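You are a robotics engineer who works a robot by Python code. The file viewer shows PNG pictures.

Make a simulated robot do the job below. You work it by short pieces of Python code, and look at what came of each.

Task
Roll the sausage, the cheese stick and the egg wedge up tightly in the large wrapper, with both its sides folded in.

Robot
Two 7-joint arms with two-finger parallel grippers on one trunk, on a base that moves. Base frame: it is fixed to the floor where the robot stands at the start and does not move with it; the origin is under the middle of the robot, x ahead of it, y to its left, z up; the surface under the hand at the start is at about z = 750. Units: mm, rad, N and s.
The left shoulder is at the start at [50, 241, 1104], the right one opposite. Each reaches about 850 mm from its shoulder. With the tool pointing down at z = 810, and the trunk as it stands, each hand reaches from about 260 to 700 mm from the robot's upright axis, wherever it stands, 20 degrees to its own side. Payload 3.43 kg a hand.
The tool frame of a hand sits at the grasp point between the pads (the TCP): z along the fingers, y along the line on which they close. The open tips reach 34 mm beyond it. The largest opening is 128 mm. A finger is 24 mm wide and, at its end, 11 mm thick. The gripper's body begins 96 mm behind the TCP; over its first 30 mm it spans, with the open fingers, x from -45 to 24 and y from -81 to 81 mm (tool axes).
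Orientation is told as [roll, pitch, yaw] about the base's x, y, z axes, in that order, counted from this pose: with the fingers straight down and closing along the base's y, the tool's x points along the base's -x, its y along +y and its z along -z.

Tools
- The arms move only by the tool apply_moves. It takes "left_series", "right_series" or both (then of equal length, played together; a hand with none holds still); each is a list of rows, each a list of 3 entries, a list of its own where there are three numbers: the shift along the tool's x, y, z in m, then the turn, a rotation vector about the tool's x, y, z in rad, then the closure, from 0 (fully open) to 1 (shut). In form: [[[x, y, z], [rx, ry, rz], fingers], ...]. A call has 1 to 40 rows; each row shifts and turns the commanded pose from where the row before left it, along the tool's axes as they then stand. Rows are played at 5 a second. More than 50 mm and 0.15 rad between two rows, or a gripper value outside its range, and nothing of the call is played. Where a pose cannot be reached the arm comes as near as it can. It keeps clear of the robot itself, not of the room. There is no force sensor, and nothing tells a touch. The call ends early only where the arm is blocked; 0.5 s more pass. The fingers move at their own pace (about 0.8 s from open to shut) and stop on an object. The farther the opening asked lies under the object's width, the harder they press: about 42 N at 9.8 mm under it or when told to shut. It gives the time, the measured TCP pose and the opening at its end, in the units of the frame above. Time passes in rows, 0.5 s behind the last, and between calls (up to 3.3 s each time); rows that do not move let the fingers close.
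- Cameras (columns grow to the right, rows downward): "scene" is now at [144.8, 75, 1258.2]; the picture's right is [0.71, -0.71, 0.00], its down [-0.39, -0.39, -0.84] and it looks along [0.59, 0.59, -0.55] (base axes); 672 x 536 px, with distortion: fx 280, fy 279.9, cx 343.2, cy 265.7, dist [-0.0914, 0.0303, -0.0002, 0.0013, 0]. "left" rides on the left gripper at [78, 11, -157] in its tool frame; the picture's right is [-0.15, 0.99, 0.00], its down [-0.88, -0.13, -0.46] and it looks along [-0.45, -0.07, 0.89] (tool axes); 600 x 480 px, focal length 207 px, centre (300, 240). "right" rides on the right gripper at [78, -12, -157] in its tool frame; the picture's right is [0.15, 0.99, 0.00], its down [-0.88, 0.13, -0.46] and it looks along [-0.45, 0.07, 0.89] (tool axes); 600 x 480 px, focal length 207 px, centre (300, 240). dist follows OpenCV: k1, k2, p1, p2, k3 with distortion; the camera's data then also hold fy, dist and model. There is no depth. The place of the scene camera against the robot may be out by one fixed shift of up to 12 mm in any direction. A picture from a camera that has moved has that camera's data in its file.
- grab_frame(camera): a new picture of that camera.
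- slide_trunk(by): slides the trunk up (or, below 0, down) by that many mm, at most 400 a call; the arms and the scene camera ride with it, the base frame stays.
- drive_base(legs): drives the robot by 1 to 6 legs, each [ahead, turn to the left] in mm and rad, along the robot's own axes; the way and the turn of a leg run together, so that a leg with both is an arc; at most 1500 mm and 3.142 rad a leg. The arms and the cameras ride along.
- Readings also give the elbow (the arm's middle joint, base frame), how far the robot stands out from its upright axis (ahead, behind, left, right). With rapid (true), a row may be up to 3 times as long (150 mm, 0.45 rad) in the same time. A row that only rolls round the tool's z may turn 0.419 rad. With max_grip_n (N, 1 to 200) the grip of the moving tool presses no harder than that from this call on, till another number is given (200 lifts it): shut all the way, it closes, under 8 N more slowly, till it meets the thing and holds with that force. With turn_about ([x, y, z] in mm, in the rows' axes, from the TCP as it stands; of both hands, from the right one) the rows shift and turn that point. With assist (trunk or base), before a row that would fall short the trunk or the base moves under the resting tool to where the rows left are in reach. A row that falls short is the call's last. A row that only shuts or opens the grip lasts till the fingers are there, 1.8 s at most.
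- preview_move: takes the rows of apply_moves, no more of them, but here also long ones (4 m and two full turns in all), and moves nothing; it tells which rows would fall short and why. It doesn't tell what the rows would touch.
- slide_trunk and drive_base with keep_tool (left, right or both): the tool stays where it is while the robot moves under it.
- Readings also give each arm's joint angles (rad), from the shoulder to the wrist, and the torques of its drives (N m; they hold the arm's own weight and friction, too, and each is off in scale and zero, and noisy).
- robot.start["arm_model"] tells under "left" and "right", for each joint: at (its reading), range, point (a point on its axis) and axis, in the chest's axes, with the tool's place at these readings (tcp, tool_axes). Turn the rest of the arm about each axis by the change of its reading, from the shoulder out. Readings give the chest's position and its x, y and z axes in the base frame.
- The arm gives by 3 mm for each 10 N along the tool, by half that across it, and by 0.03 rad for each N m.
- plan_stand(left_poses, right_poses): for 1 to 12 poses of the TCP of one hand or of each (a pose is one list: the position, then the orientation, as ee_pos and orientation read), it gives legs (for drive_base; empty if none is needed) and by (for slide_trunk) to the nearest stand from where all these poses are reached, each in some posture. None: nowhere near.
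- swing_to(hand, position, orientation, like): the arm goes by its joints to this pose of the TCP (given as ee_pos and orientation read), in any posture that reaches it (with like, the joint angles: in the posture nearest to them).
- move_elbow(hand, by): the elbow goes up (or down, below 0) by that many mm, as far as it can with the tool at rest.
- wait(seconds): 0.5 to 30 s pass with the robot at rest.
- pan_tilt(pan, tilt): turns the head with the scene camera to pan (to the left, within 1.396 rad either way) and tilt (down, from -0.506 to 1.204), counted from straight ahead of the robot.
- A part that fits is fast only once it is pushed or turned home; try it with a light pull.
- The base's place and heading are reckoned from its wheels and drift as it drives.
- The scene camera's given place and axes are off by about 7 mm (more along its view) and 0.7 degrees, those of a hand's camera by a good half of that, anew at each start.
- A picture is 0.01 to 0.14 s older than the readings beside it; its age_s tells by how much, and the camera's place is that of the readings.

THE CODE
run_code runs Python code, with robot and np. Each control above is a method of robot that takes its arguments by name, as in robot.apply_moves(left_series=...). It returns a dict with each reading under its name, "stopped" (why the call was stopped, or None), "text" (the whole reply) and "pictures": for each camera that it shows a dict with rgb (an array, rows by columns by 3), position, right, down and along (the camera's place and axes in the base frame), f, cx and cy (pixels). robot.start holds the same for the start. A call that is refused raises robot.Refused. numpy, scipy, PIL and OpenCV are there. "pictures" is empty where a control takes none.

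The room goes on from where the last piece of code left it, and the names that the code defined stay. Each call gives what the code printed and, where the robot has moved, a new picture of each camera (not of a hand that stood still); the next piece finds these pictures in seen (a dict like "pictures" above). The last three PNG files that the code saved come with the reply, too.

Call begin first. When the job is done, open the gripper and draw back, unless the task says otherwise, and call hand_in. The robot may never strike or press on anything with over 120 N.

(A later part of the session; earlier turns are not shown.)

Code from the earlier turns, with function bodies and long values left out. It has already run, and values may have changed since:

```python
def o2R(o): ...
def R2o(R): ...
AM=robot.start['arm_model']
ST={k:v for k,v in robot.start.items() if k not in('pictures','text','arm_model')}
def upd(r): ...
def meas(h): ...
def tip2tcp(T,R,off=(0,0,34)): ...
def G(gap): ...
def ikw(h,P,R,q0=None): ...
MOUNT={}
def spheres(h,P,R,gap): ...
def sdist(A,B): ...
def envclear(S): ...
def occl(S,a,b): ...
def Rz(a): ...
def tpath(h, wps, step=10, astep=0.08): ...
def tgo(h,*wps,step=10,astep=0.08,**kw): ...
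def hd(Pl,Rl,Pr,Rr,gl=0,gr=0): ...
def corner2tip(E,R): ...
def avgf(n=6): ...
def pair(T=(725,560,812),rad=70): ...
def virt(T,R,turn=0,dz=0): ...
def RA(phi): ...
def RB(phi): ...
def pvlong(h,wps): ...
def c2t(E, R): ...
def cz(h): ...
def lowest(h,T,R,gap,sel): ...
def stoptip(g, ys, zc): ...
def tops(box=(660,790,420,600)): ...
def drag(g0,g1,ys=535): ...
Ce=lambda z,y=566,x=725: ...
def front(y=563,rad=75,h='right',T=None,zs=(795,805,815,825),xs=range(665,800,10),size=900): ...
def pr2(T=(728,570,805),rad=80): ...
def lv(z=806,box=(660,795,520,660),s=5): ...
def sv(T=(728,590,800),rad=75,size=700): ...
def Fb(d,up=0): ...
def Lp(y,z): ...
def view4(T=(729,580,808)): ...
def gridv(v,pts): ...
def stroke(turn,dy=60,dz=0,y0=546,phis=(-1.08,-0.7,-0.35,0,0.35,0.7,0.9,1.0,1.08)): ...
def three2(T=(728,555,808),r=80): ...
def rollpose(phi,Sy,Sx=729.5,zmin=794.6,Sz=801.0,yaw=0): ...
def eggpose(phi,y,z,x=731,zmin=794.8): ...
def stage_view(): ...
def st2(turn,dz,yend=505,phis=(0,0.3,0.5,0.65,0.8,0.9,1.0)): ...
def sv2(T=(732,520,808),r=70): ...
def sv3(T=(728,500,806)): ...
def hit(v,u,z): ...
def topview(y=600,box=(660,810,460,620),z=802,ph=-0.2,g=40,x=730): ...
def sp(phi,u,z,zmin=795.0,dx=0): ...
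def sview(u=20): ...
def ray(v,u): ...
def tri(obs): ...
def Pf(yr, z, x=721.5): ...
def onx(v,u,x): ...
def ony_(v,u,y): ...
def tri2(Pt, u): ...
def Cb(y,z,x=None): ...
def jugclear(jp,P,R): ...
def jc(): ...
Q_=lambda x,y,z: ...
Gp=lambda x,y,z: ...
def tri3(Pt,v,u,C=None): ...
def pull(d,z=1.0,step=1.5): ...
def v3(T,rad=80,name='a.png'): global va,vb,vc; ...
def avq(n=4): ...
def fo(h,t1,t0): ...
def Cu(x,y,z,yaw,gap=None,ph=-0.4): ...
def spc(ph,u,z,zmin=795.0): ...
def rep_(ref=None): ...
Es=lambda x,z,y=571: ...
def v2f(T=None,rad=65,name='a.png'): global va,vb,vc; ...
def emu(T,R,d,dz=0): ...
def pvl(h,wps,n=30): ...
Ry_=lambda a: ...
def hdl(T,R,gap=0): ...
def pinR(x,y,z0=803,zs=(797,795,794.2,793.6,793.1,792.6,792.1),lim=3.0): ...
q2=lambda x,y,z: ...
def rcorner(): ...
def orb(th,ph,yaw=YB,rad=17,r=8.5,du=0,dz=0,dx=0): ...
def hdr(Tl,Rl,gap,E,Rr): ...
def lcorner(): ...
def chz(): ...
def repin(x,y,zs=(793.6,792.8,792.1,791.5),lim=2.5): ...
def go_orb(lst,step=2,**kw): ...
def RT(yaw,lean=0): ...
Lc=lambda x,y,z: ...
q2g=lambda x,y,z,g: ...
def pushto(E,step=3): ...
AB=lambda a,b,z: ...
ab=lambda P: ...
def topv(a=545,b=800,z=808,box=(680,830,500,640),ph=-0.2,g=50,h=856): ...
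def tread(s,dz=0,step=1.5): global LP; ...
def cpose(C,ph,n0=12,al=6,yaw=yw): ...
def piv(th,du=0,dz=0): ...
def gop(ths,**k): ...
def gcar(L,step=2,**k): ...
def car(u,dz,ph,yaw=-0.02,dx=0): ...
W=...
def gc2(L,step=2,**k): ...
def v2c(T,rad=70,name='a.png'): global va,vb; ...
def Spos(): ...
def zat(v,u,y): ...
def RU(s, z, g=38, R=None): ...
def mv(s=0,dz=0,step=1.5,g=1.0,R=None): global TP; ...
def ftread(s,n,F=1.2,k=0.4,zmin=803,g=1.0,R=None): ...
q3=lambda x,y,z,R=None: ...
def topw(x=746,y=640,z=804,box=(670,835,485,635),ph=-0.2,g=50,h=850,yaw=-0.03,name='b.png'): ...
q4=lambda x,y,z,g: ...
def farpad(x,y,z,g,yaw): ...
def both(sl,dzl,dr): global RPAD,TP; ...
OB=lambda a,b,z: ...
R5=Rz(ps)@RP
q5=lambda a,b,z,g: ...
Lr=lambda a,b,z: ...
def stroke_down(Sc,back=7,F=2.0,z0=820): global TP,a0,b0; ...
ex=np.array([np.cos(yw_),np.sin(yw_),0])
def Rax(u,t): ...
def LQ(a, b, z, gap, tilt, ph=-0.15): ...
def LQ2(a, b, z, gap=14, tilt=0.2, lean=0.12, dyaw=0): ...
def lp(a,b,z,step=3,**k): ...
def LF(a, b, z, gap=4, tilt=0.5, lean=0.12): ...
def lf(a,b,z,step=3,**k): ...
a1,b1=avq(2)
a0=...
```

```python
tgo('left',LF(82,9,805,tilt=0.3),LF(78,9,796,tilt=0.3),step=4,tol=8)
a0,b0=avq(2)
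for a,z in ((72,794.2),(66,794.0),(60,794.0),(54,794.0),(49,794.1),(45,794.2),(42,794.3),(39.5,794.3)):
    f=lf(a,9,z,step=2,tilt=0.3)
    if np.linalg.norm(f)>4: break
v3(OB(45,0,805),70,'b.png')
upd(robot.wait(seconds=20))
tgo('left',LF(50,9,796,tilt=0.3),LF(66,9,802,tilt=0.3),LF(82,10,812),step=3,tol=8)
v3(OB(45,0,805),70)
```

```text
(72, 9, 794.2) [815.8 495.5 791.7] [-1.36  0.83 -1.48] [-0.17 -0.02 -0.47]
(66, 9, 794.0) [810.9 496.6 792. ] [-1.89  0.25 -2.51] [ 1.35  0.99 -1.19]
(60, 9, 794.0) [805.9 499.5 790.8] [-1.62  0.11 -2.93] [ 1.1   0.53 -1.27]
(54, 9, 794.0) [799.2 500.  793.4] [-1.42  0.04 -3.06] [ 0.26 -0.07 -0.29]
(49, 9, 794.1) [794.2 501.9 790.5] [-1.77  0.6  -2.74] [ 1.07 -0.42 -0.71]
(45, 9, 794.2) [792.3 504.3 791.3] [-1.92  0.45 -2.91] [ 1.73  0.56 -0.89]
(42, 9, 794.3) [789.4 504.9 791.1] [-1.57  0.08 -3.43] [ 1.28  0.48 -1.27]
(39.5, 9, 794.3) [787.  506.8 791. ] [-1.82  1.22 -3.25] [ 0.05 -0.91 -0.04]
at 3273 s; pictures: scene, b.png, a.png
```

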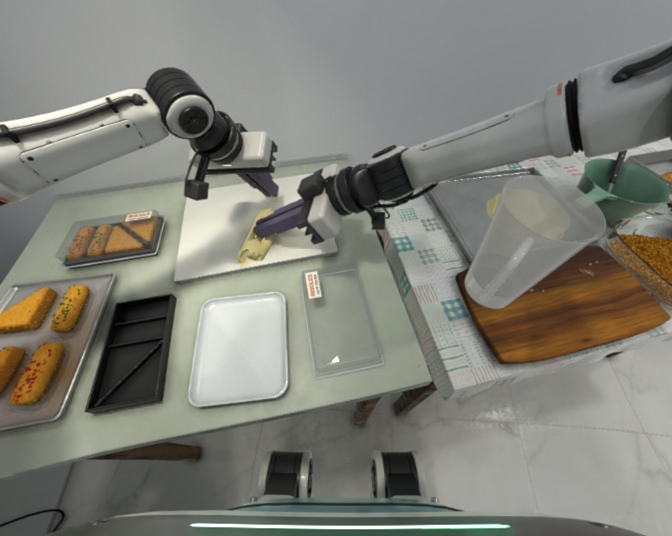

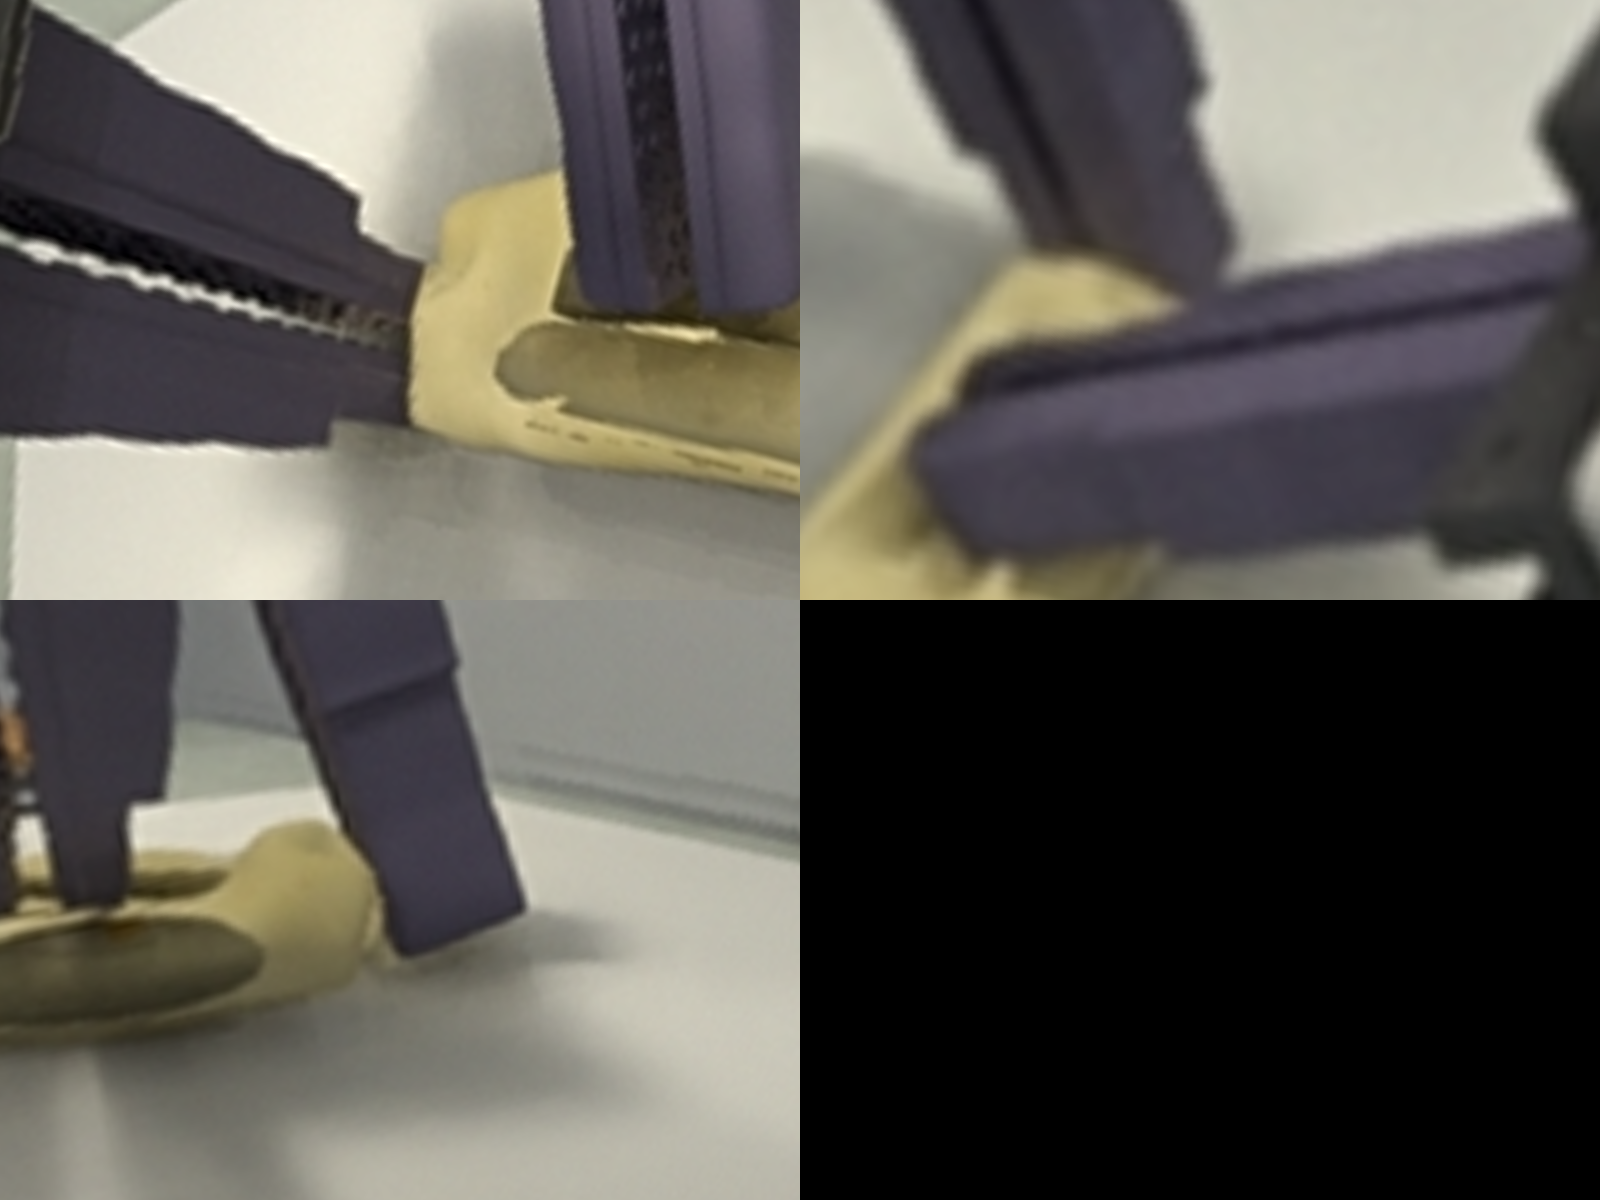

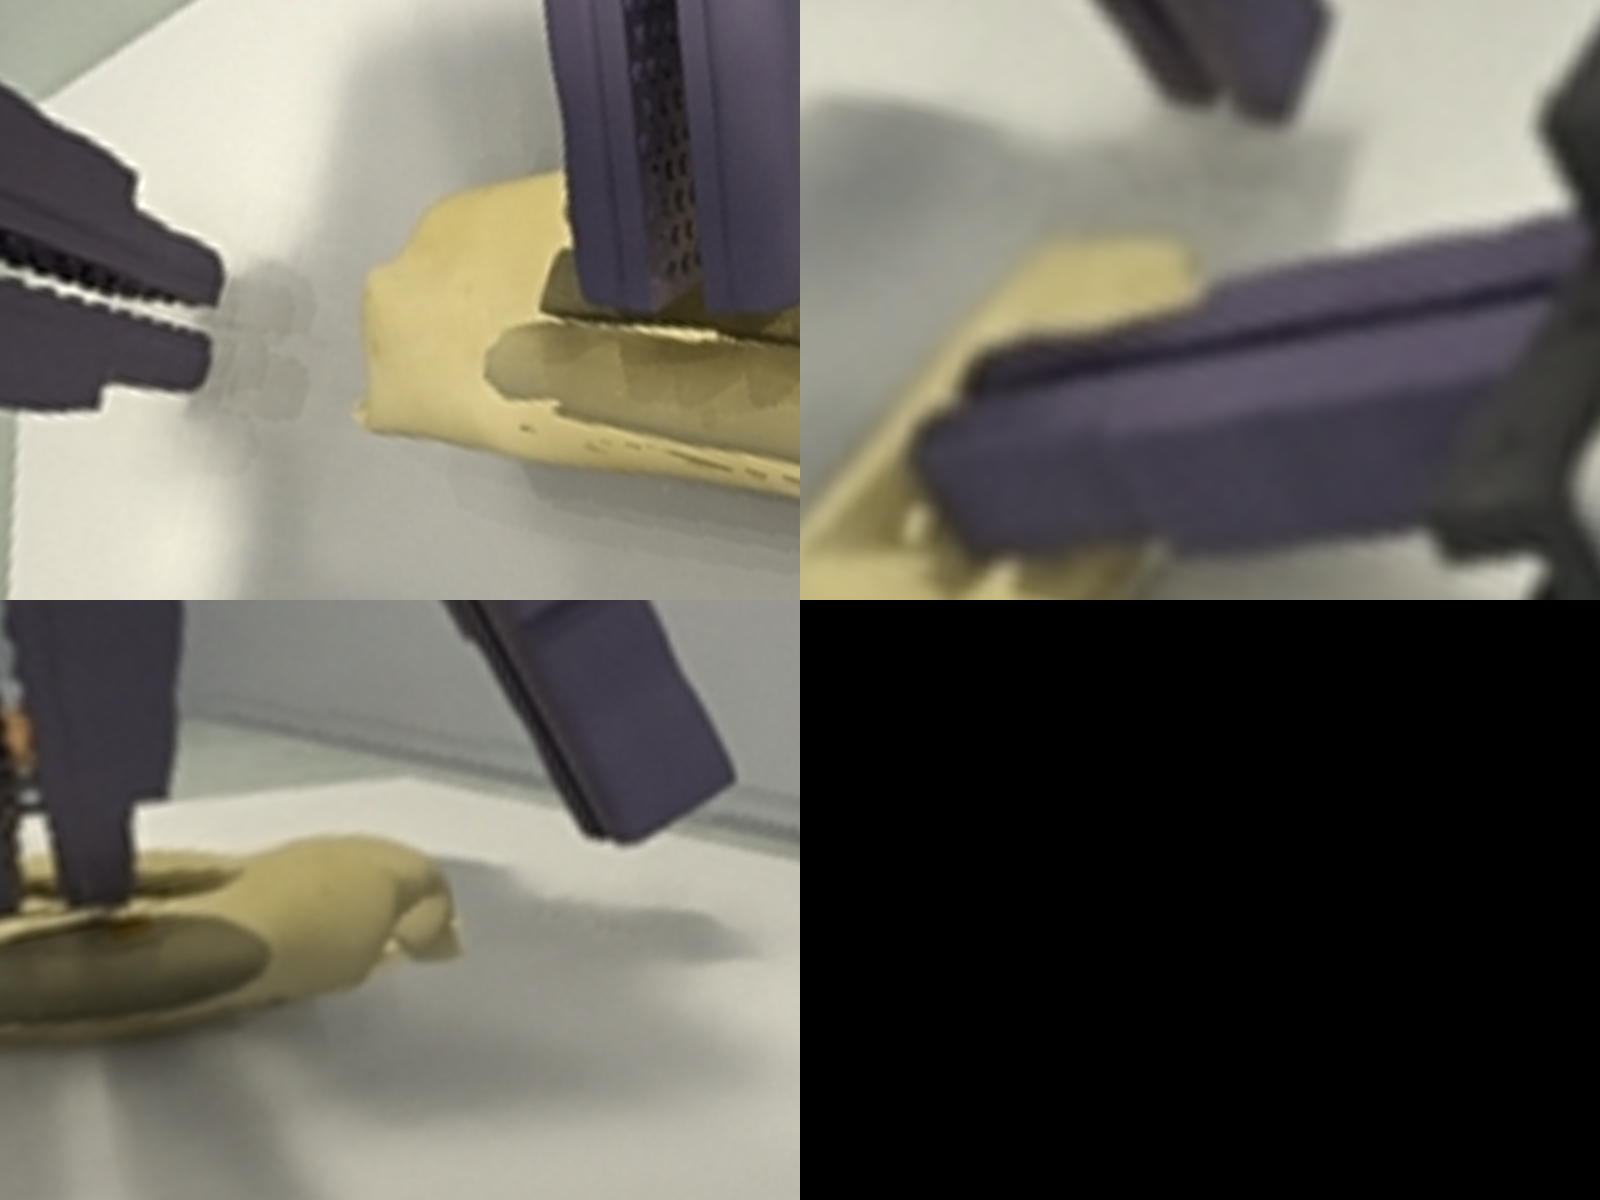

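```python
tgo('left',LF(82,20,870),step=10,tol=8)
tgo('right',q5(-15,-5,813,6),q5(-15,-5,826,6),q5(2,-5,826,6),q5(2,-5,813,6),step=4,tol=8)
a0,b0=avq(3)
zr=813
for i in range(12):
    zr-=1.5 if zr>809 else 0.8
    tgo('right',q5(2,-5,zr,6),step=2,tol=8,check=False); a1,b1=avq(1); f=fo('right',b1,b0)
    if f[2]<-2.5: break
print(zr,rcorner(),f,jc())
kw2=dict(gap=14,tilt=0.45,lean=0.16)
for a in (-97,-80,-60,-52):
    T,R,g=LQ2(a,2,793,**kw2); print(np.round(T),round(hd(tip2tcp(T,R),R,*meas('right'),14,6),1),ikw('left',tip2tcp(T,R),R)[:2])
wps=[LQ2(0,60,900,gap=14,tilt=0,lean=0.2),LQ2(-100,30,870,**kw2),LQ2(-102,2,835,**kw2)]
print(pvl('left',wps))
print(min(hd(P,R,*meas('right'),14,6) for P,R,g in tpath('left',wps,12,0.1)))
```

```text
806.1000000000001 [739.2 496.8 806.1] [-0.07 -0.09 -4.55] ((36, 64), array([ 461.,  146., 1138.]), array([657., 292., 962.]))
[640. 547. 801.] 25.2 (array([ 1.404,  0.532, -1.475,  1.273,  1.812, -1.829,  0.594]), np.float64(7.592137803058944e-05))
[656. 540. 801.] 24.5 (array([ 1.414,  0.478, -1.479,  1.167,  1.802, -1.842,  0.542]), np.float64(9.795189126483172e-07))
[675. 533. 801.] 13.6 (array([ 1.427,  0.408, -1.486,  1.027,  1.788, -1.859,  0.472]), np.float64(2.5101170126456384e-06))
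[682. 529. 801.] 6.9 (array([ 1.432,  0.377, -1.489,  0.965,  1.781, -1.866,  0.44 ]), np.float64(4.0580069195566575e-06))
10 rows: every row is in reach
36.739968887057884
at 3285 s; pictures: scene, right, left
```

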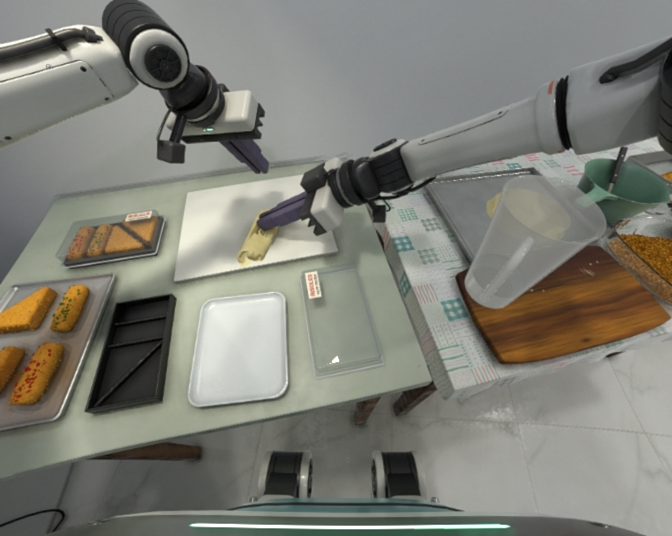

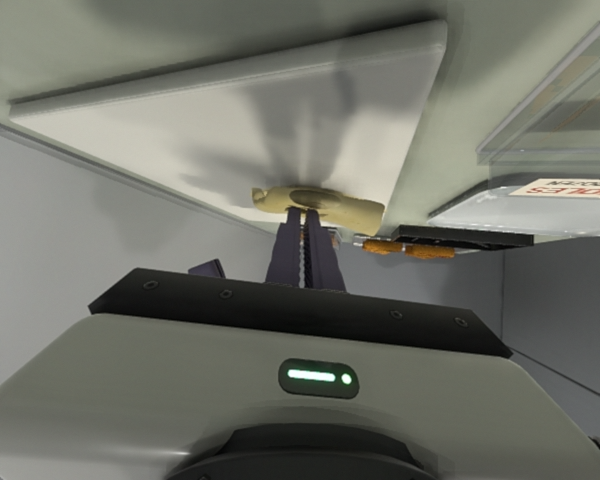

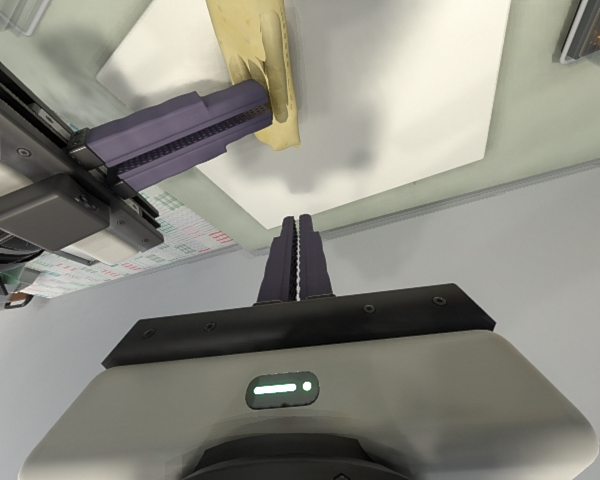

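```python
tgo('left',*wps,step=12,astep=0.1,tol=10)
tgo('left',LQ2(-100,3,800,**kw2),LQ2(-96,3,795,**kw2),step=5,tol=8)
a0,b0=avq(3)
for a,z in ((-91,794.4),(-86,794.2),(-81,794.2),(-76,794.2),(-71,794.2),(-66,794.2)):
    f=lp(a,3,z,**kw2)
    if np.linalg.norm(f)>5: break
v3(OB(-55,0,805),70)
```

```text
(-91, 3, 794.4) [662.9 554.7 790.5] [ 3.59 -1.52 -0.86] [-0.43 -0.    0.41]
(-86, 3, 794.2) [667.3 553.8 791.5] [ 2.87 -1.7  -3.32] [-1.16  0.04  1.07]
(-81, 3, 794.2) [673.3 550.7 792. ] [ 2.01 -0.94 -1.6 ] [-1.74 -0.3   0.74]
(-76, 3, 794.2) [677.9 549.4 792.3] [ 2.21 -1.38 -1.91] [-1.24  0.39  0.76]
(-71, 3, 794.2) [682.5 547.3 792.6] [ 2.56 -0.96 -1.74] [-0.93  0.44  0.67]
(-66, 3, 794.2) [685.8 545.4 790.2] [ 4.82 -1.95 -3.76] [-1.11  0.11  1.12]
at 3302 s; pictures: scene, left, a.png
```

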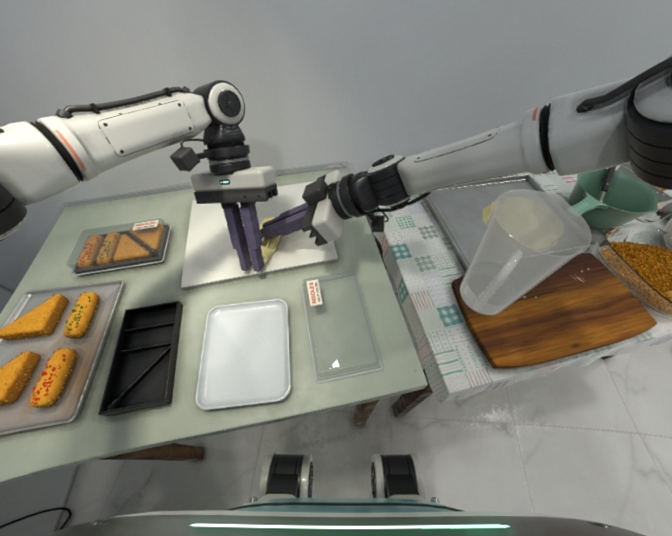

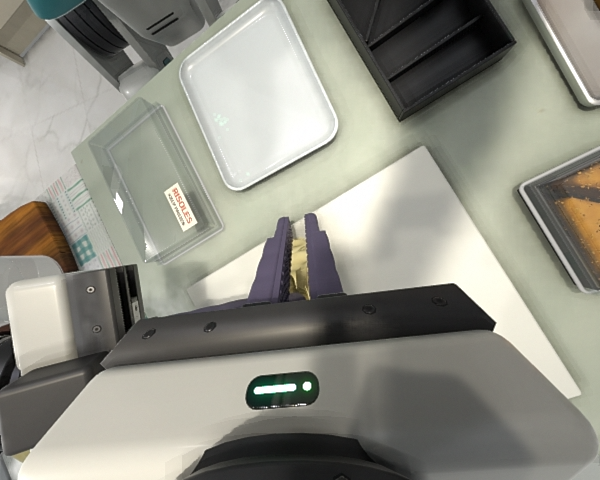

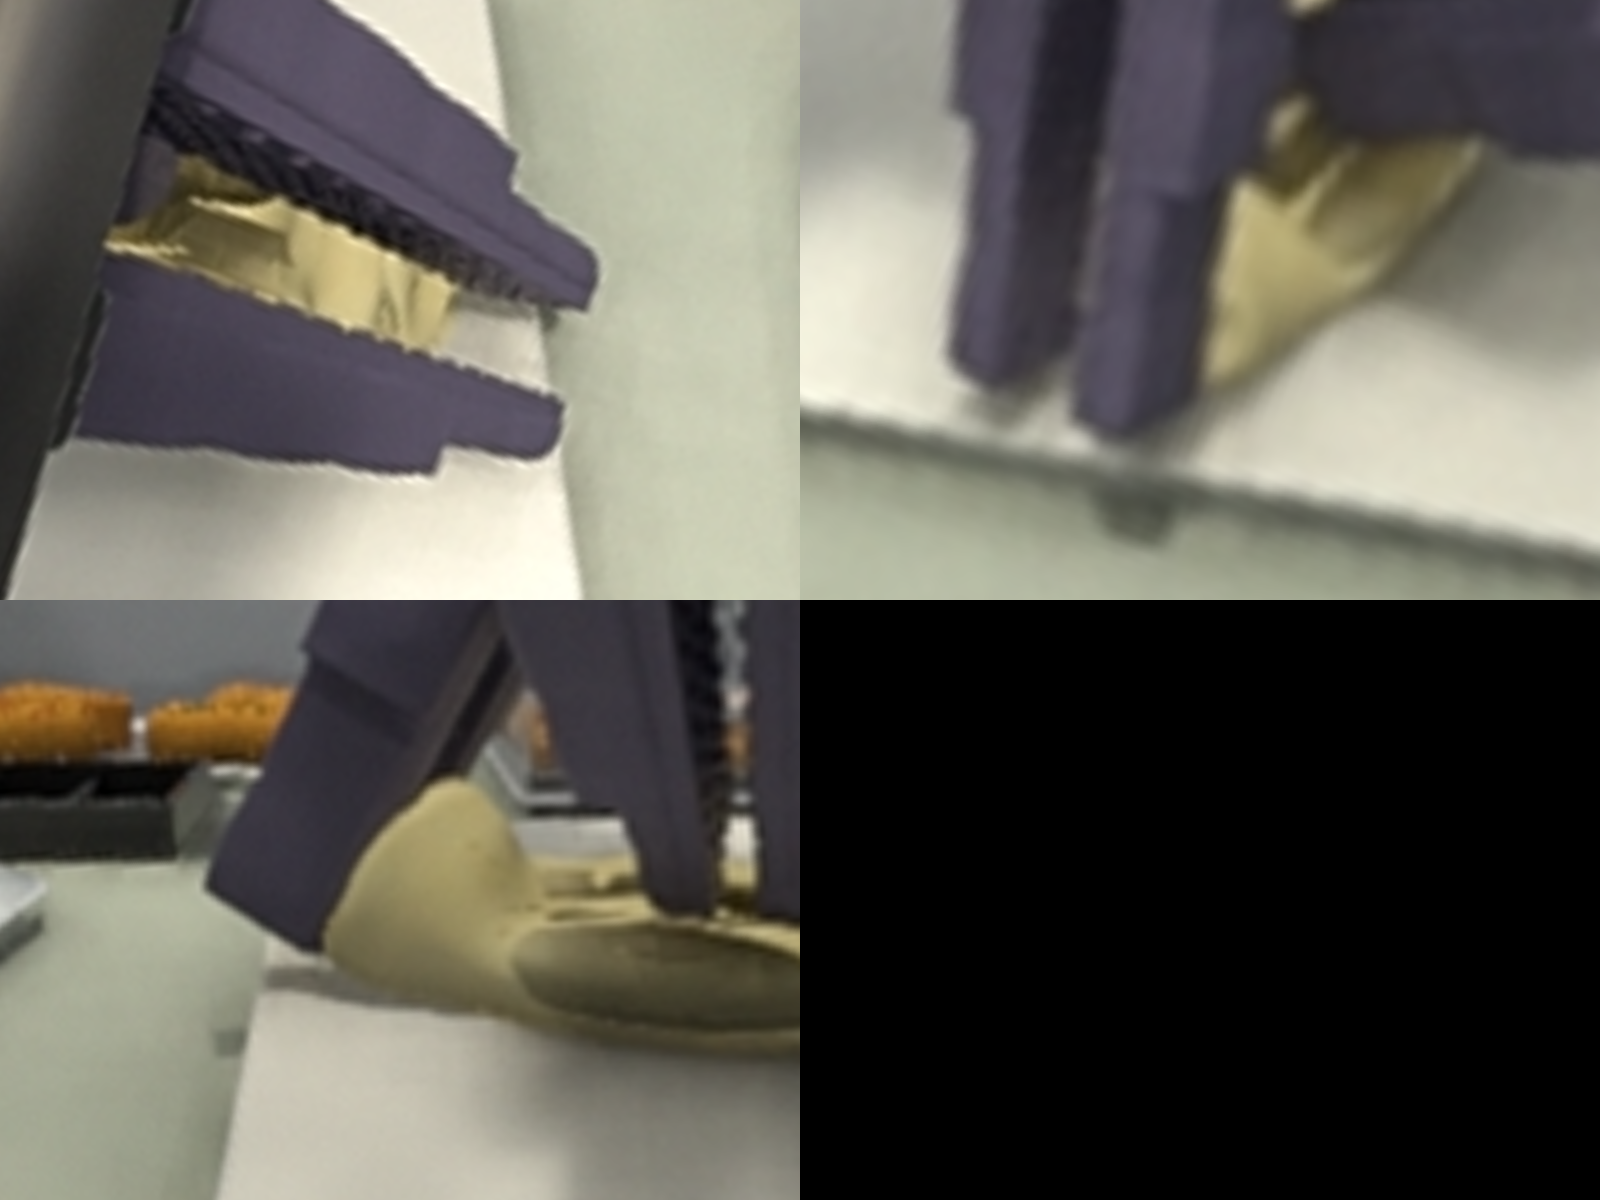

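```python
for a,z in ((-63,795.0),(-59,795.1),(-56,795.1)):
    f=lp(a,3,z,step=2,**kw2)
    if np.linalg.norm(f)>5: break
v3(OB(-55,0,805),70,'b.png')
upd(robot.wait(seconds=15))
tgo('left',LQ2(-62,3,796.5,**kw2),LQ2(-80,3,800,**kw2),LQ2(-105,3,808,**kw2),step=3,tol=8)
tgo('left',LQ2(-125,30,860,gap=50,tilt=-0.1),step=8,tol=8)
v3(OB(-55,0,805),70)
```

```text
(-63, 3, 795.0) [690.7 543.8 792.5] [ 2.58 -1.57 -1.45] [-0.78  1.22  0.63]
(-59, 3, 795.1) [693.  543.1 791.5] [ 3.23 -1.35 -1.52] [-1.77  0.54  0.65]
(-56, 3, 795.1) [695.9 541.9 790.9] [ 3.26 -1.44 -1.48] [-1.53  0.44  1.34]
at 3327 s; pictures: scene, left, b.png, a.png
```

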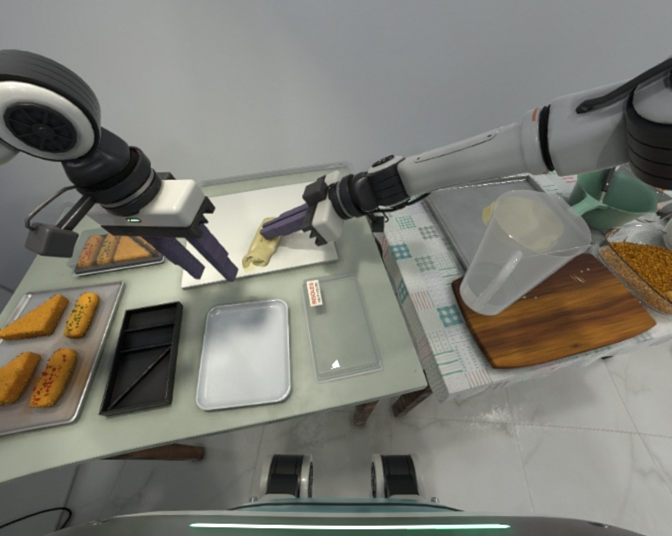

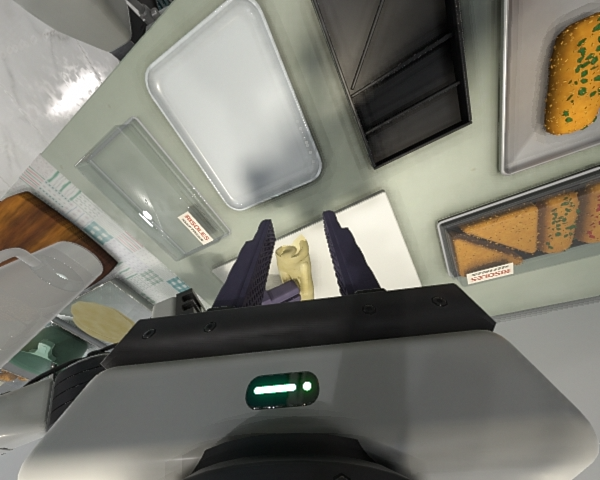

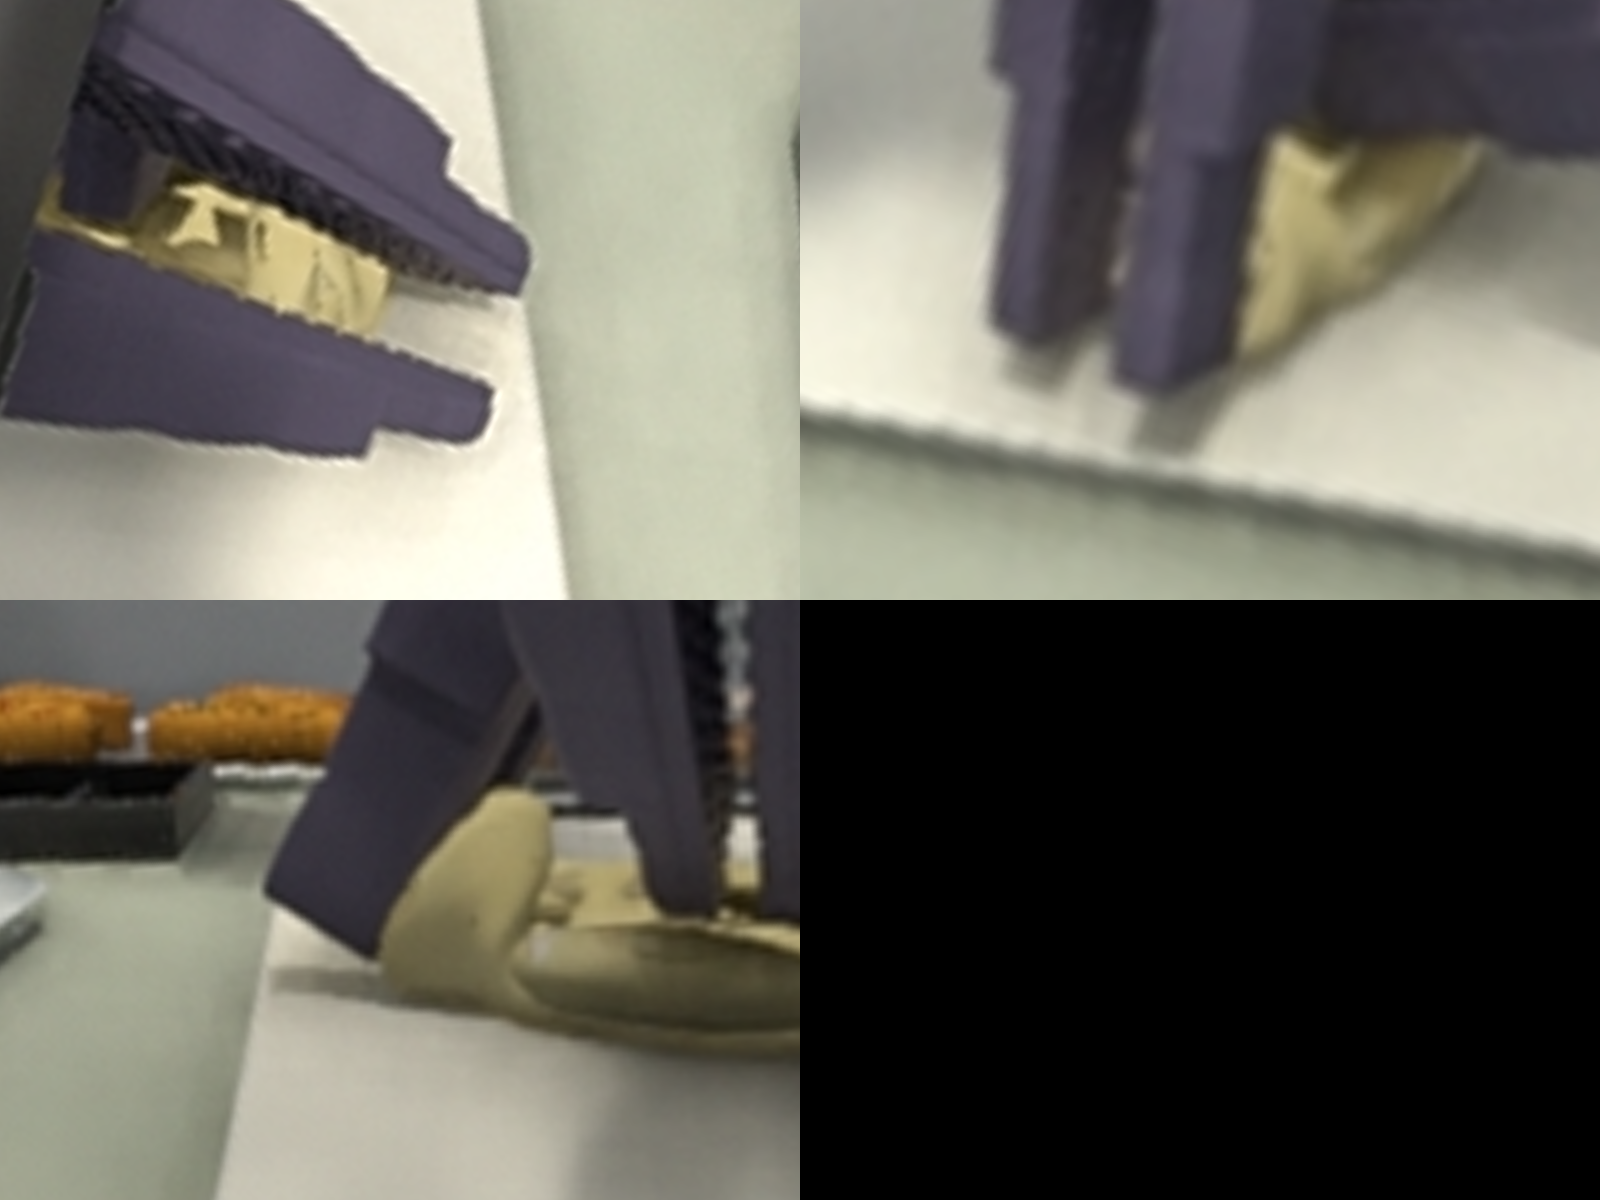

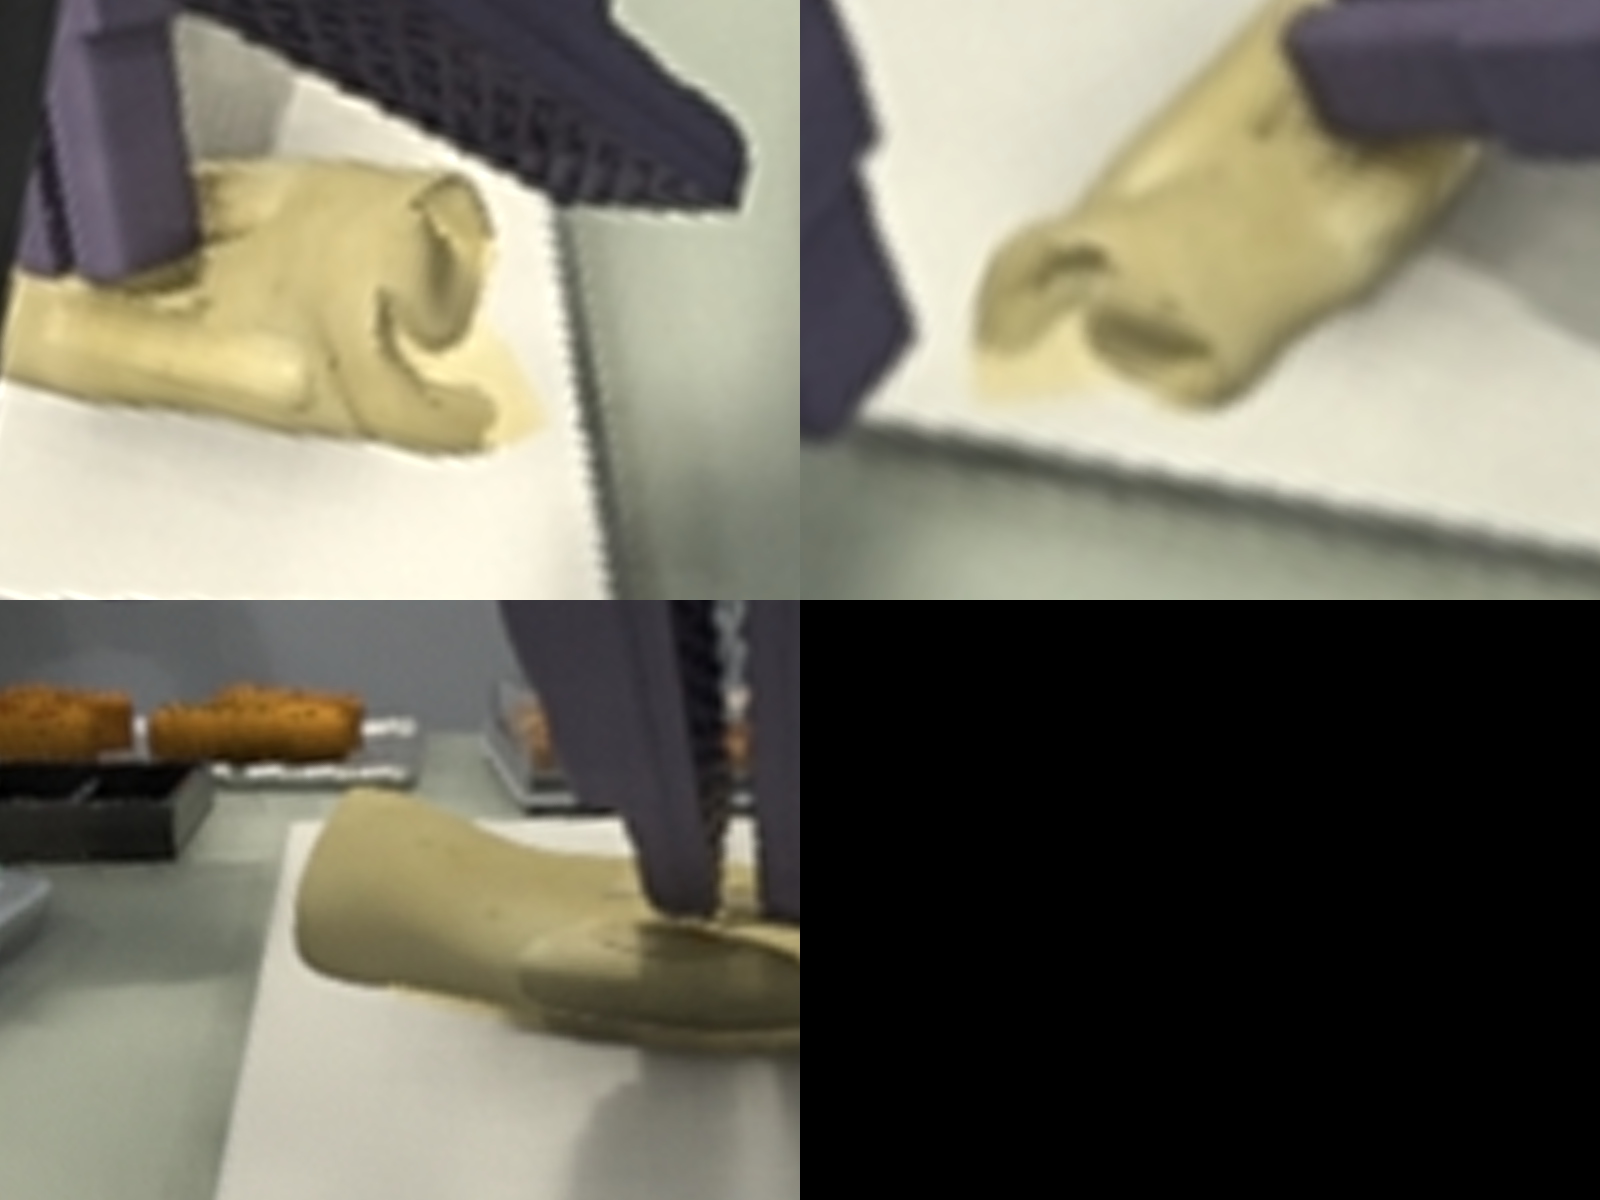

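```python
tgo('right',q5(2,-5,812,6),q5(2,-7,830,6),step=3,tol=8)
tgo('right',q5(2,-45,842,60),step=8,tol=8)
Rr=Rz(0.12)@R5; tgo('right',(corner2tip([735,440,845],Rr),Rr,G(80)),step=8,tol=8); print(jc())
tgo('left',(np.array([700,590,880.]),Rz(-0.35)@RB(-0.2),G(50)),step=12,astep=0.1,tol=10)
pl=topw(752,555,800,(655,825,445,585),yaw=-0.35,h=835)
v3(np.array([735,505,800]),100)
```

```text
((41, 33), array([ 451.,  123., 1168.]), array([ 678.,  227., 1000.]))
[ 729.  518. 1040.]
at 3337 s; pictures: scene, right, left, b.png, a.png
```

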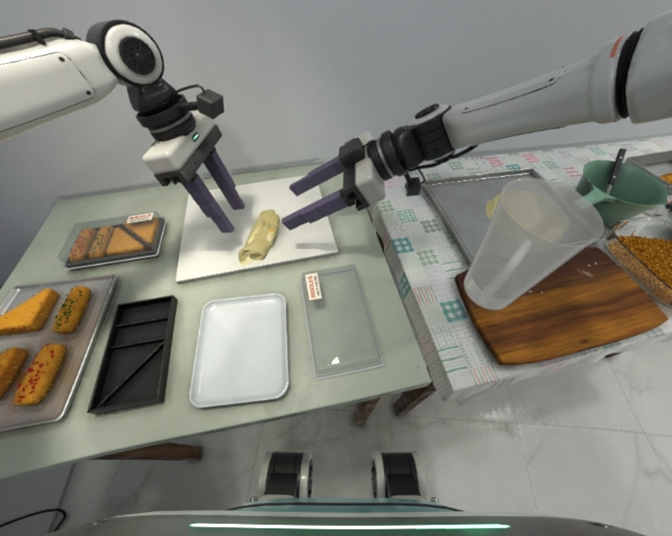

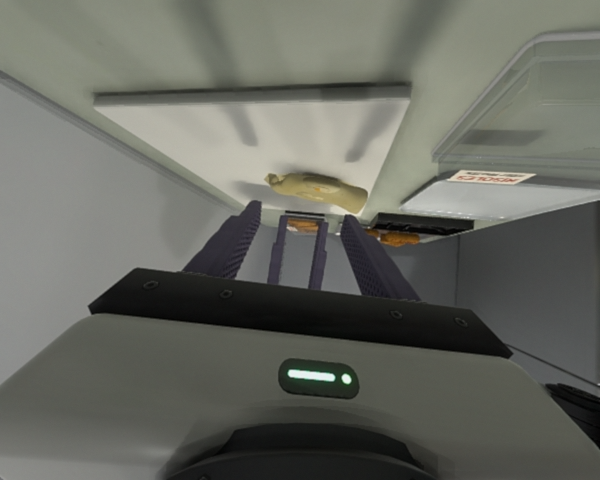

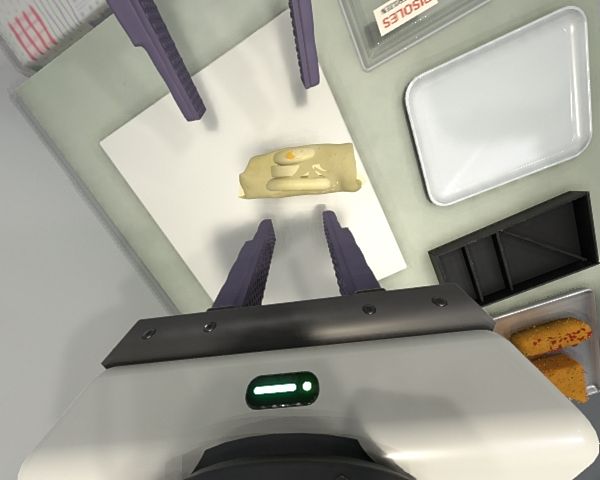

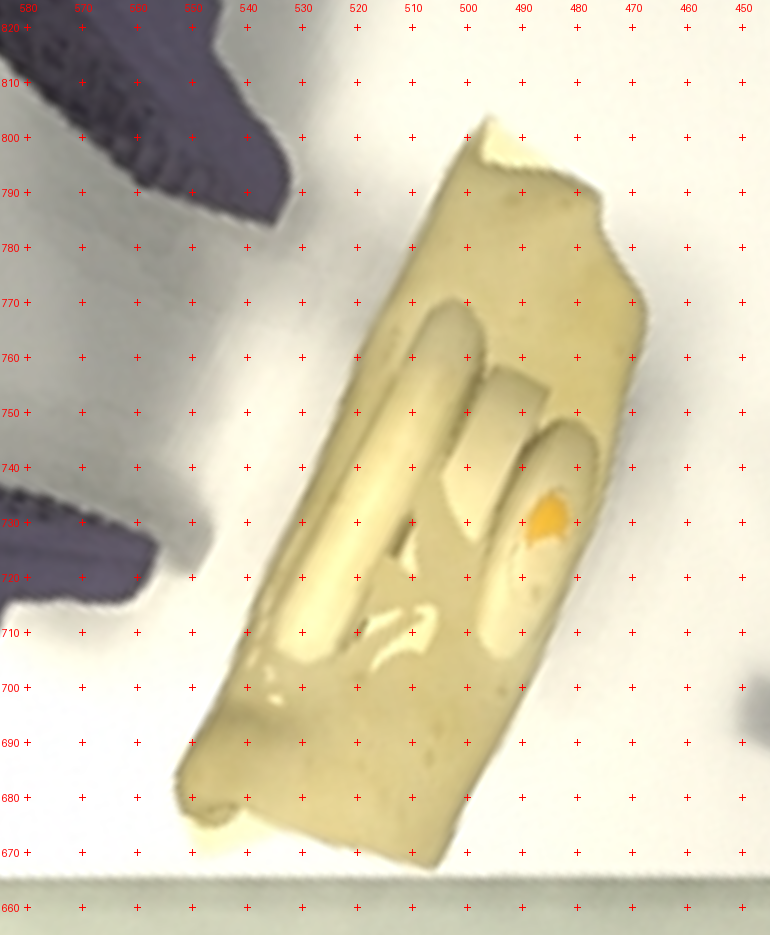

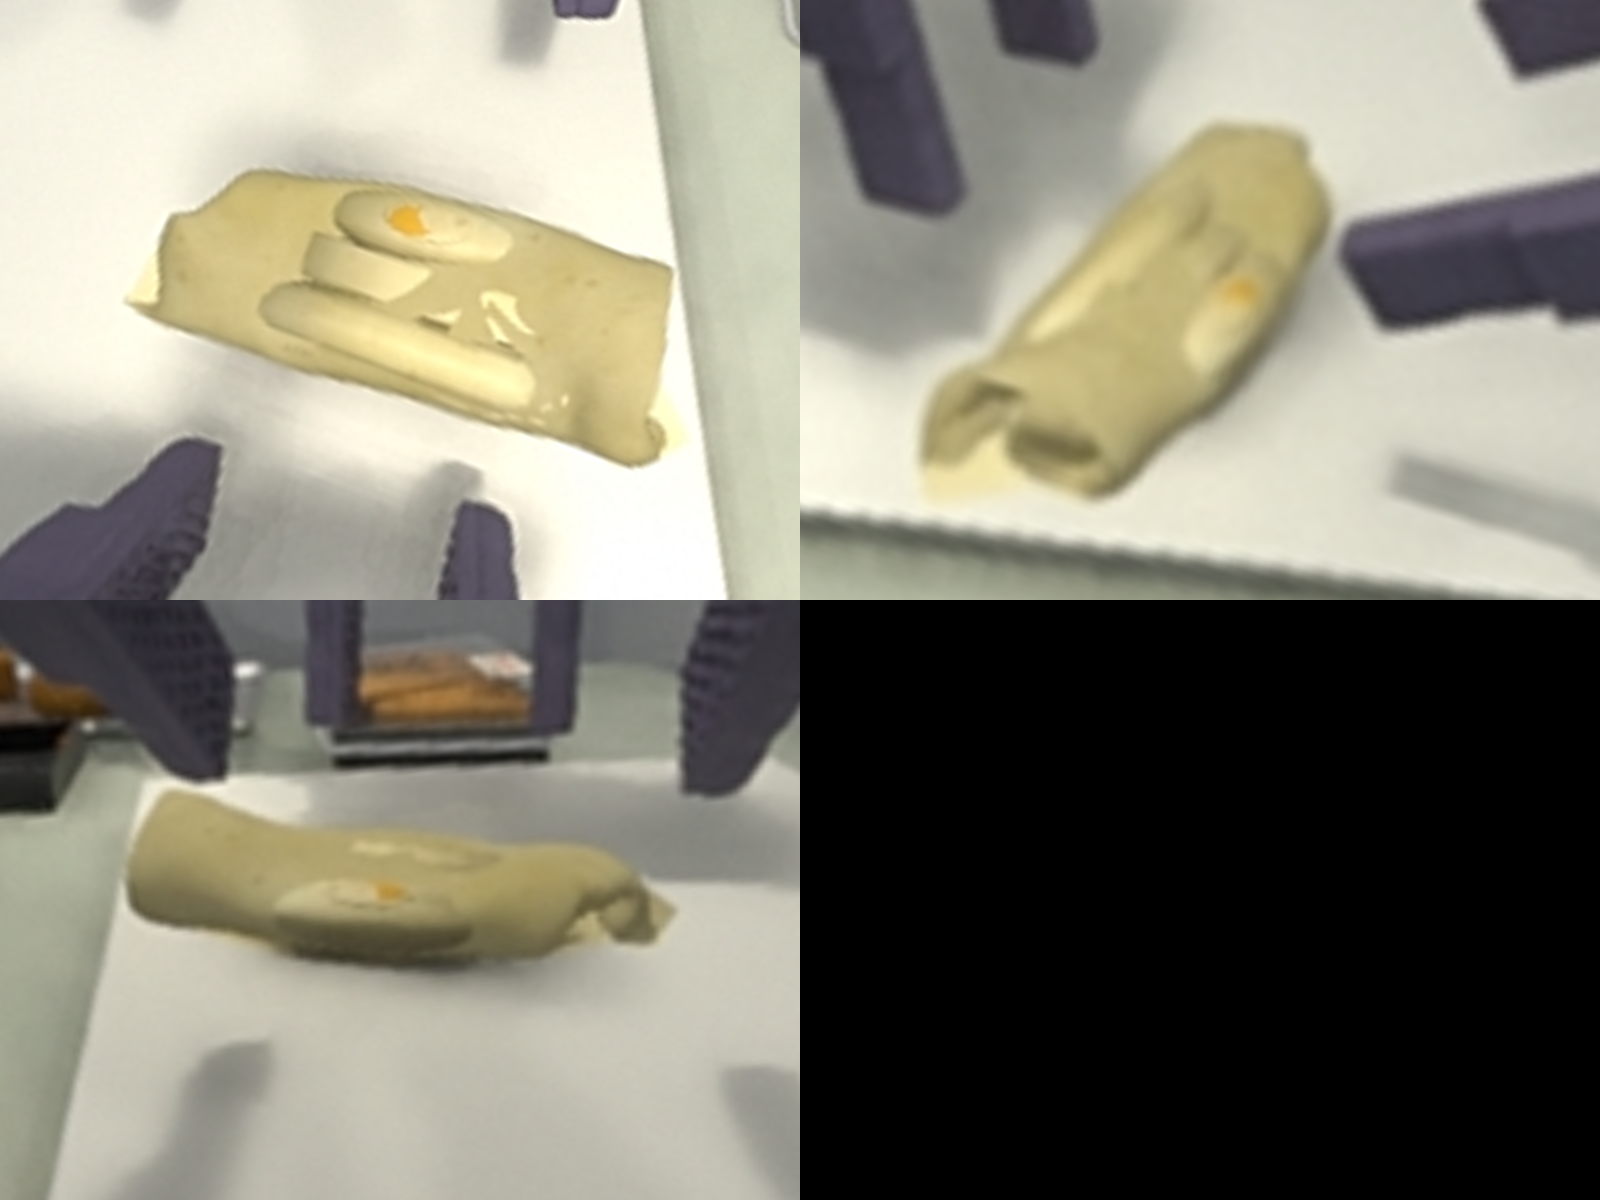

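```python
Tf=OB(52,5,802)
rg=np.array(AM['left']['range']); rs=np.random.RandomState(3)
OS=spheres('right',*meas('right'),80)
cands=[]
for i in range(150000):
    az=rs.uniform(-1.3,0.7); el=rs.uniform(0.3,0.95); D=rs.uniform(100,220)
    d=np.array([np.cos(el)*np.cos(az),np.cos(el)*np.sin(az),np.sin(el)]); C=Tf+D*d
    R=o2R([rs.uniform(-1.2,1.2),rs.uniform(-1.3,0.6),rs.uniform(-3.14,3.14)])
    v=R@MOUNT['left'][1]; dep=(Tf-C)@v[:,2]
    if dep<55: continue
    u=300+207*((Tf-C)@v[:,0])/dep; w=240+207*((Tf-C)@v[:,1])/dep
    if not(35<u<565 and 30<w<265): continue
    P=C-R@MOUNT['left'][0]; wr=P-R[:,2]*236
    if np.linalg.norm(wr-np.array([279,704,1090]))>650: continue
    S=spheres('left',P,R,128)
    if envclear(S)<-8 or occl((S[0][:10],S[1][:10]),C,Tf)<10: continue
    cands.append((np.arccos(d@ex)+D/1000,az,el,D,P,R))
cands.sort(key=lambda c:c[0]); print(len(cands))
good=[]
for c_ in cands[:120]:
    for j7 in (ST['left_joint angles'][6],0,-2.0):
        q0=np.array(ST['left_joint angles']); q0[6]=j7
        q,e,pts=ikw('left',c_[4],c_[5],q0)
        if e<2e-3 and q[3]>0.3 and (np.minimum(q-rg[:,0],rg[:,1]-q)>0.08).all():
            good.append((c_,q)); print(np.round(c_[:4],2),np.round(c_[4]),np.round(R2o(c_[5]),2),np.round(q,2),round(sdist(spheres('left',c_[4],c_[5],128),OS))); break
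    if len(good)>7: break
```

```text
1080
[  0.97   0.24   0.61 126.69] [780. 367. 878.] [ 0.98 -0.91 -3.  ] [ 1.22  0.2  -0.98  0.43  2.19 -1.48 -2.24] 12
[  0.98   0.36   0.5  109.03] [791. 364. 872.] [ 1.1  -0.94 -2.96] [ 1.1   0.28 -0.92  0.63  2.22 -1.29 -2.17] 11
[  1.    -0.06   0.84 112.74] [705. 398. 871.] [ 0.78 -0.88  3.01] [ 1.29  0.12 -1.12  0.34  2.13 -1.83 -2.39] -16
[  1.03   0.39   0.56 101.58] [770. 370. 876.] [ 0.74 -1.13 -2.74] [ 1.2   0.2  -0.99  0.43  2.22 -1.51 -2.  ] 3
[  1.04  -0.97   0.74 134.27] [859. 587. 877.] [-0.93 -0.69  2.34] [ 1.45 -0.13 -1.99  0.4   0.91 -1.78  2.77] 6
at 3337 s; pictures: none, as the robot has not moved
```

```python
print([(np.round(w[0]),np.round(R2o(w[1]),2),w[2]) for w in W], np.round(R2o(meas('right')[1]),2))
tgo('left',(np.array([752,600,890.]),Rz(-0.35)@RB(-0.2),G(60)),step=12,tol=10)
Wo=[(np.array([760,430,900.]),W[1][1],G(80))]+[(w[0],w[1],G(80)) for w in W[1:]]
pts=tpath('right',Wo,15,0.1); q=ST['right_joint angles']; mn=[]
for P,R,g in pts:
    q,e,jp=ikw('right',P,R,q); mn.append((min(jugclear(jp,P,R)),e))
print(min(m[0] for m in mn),max(m[1] for m in mn)); print(pvl('right',Wo))
```

```text
[(array([745, 470, 870]), array([-0.  , -1.  ,  1.37]), 0.84375), (array([770, 400, 950]), array([ 0.  , -1.1 ,  1.42]), 0.84375), (array([ 800,  300, 1040]), array([-0.  , -1.25,  1.25]), 0.84375), (array([ 790,  200, 1100]), array([ 0.  , -1.35,  1.1 ]), 0.84375)] [ 0.   -1.    1.31]
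42 4.4901327966975696e-05
13 rows: every row is in reach
at 3338 s; pictures: scene, left
```

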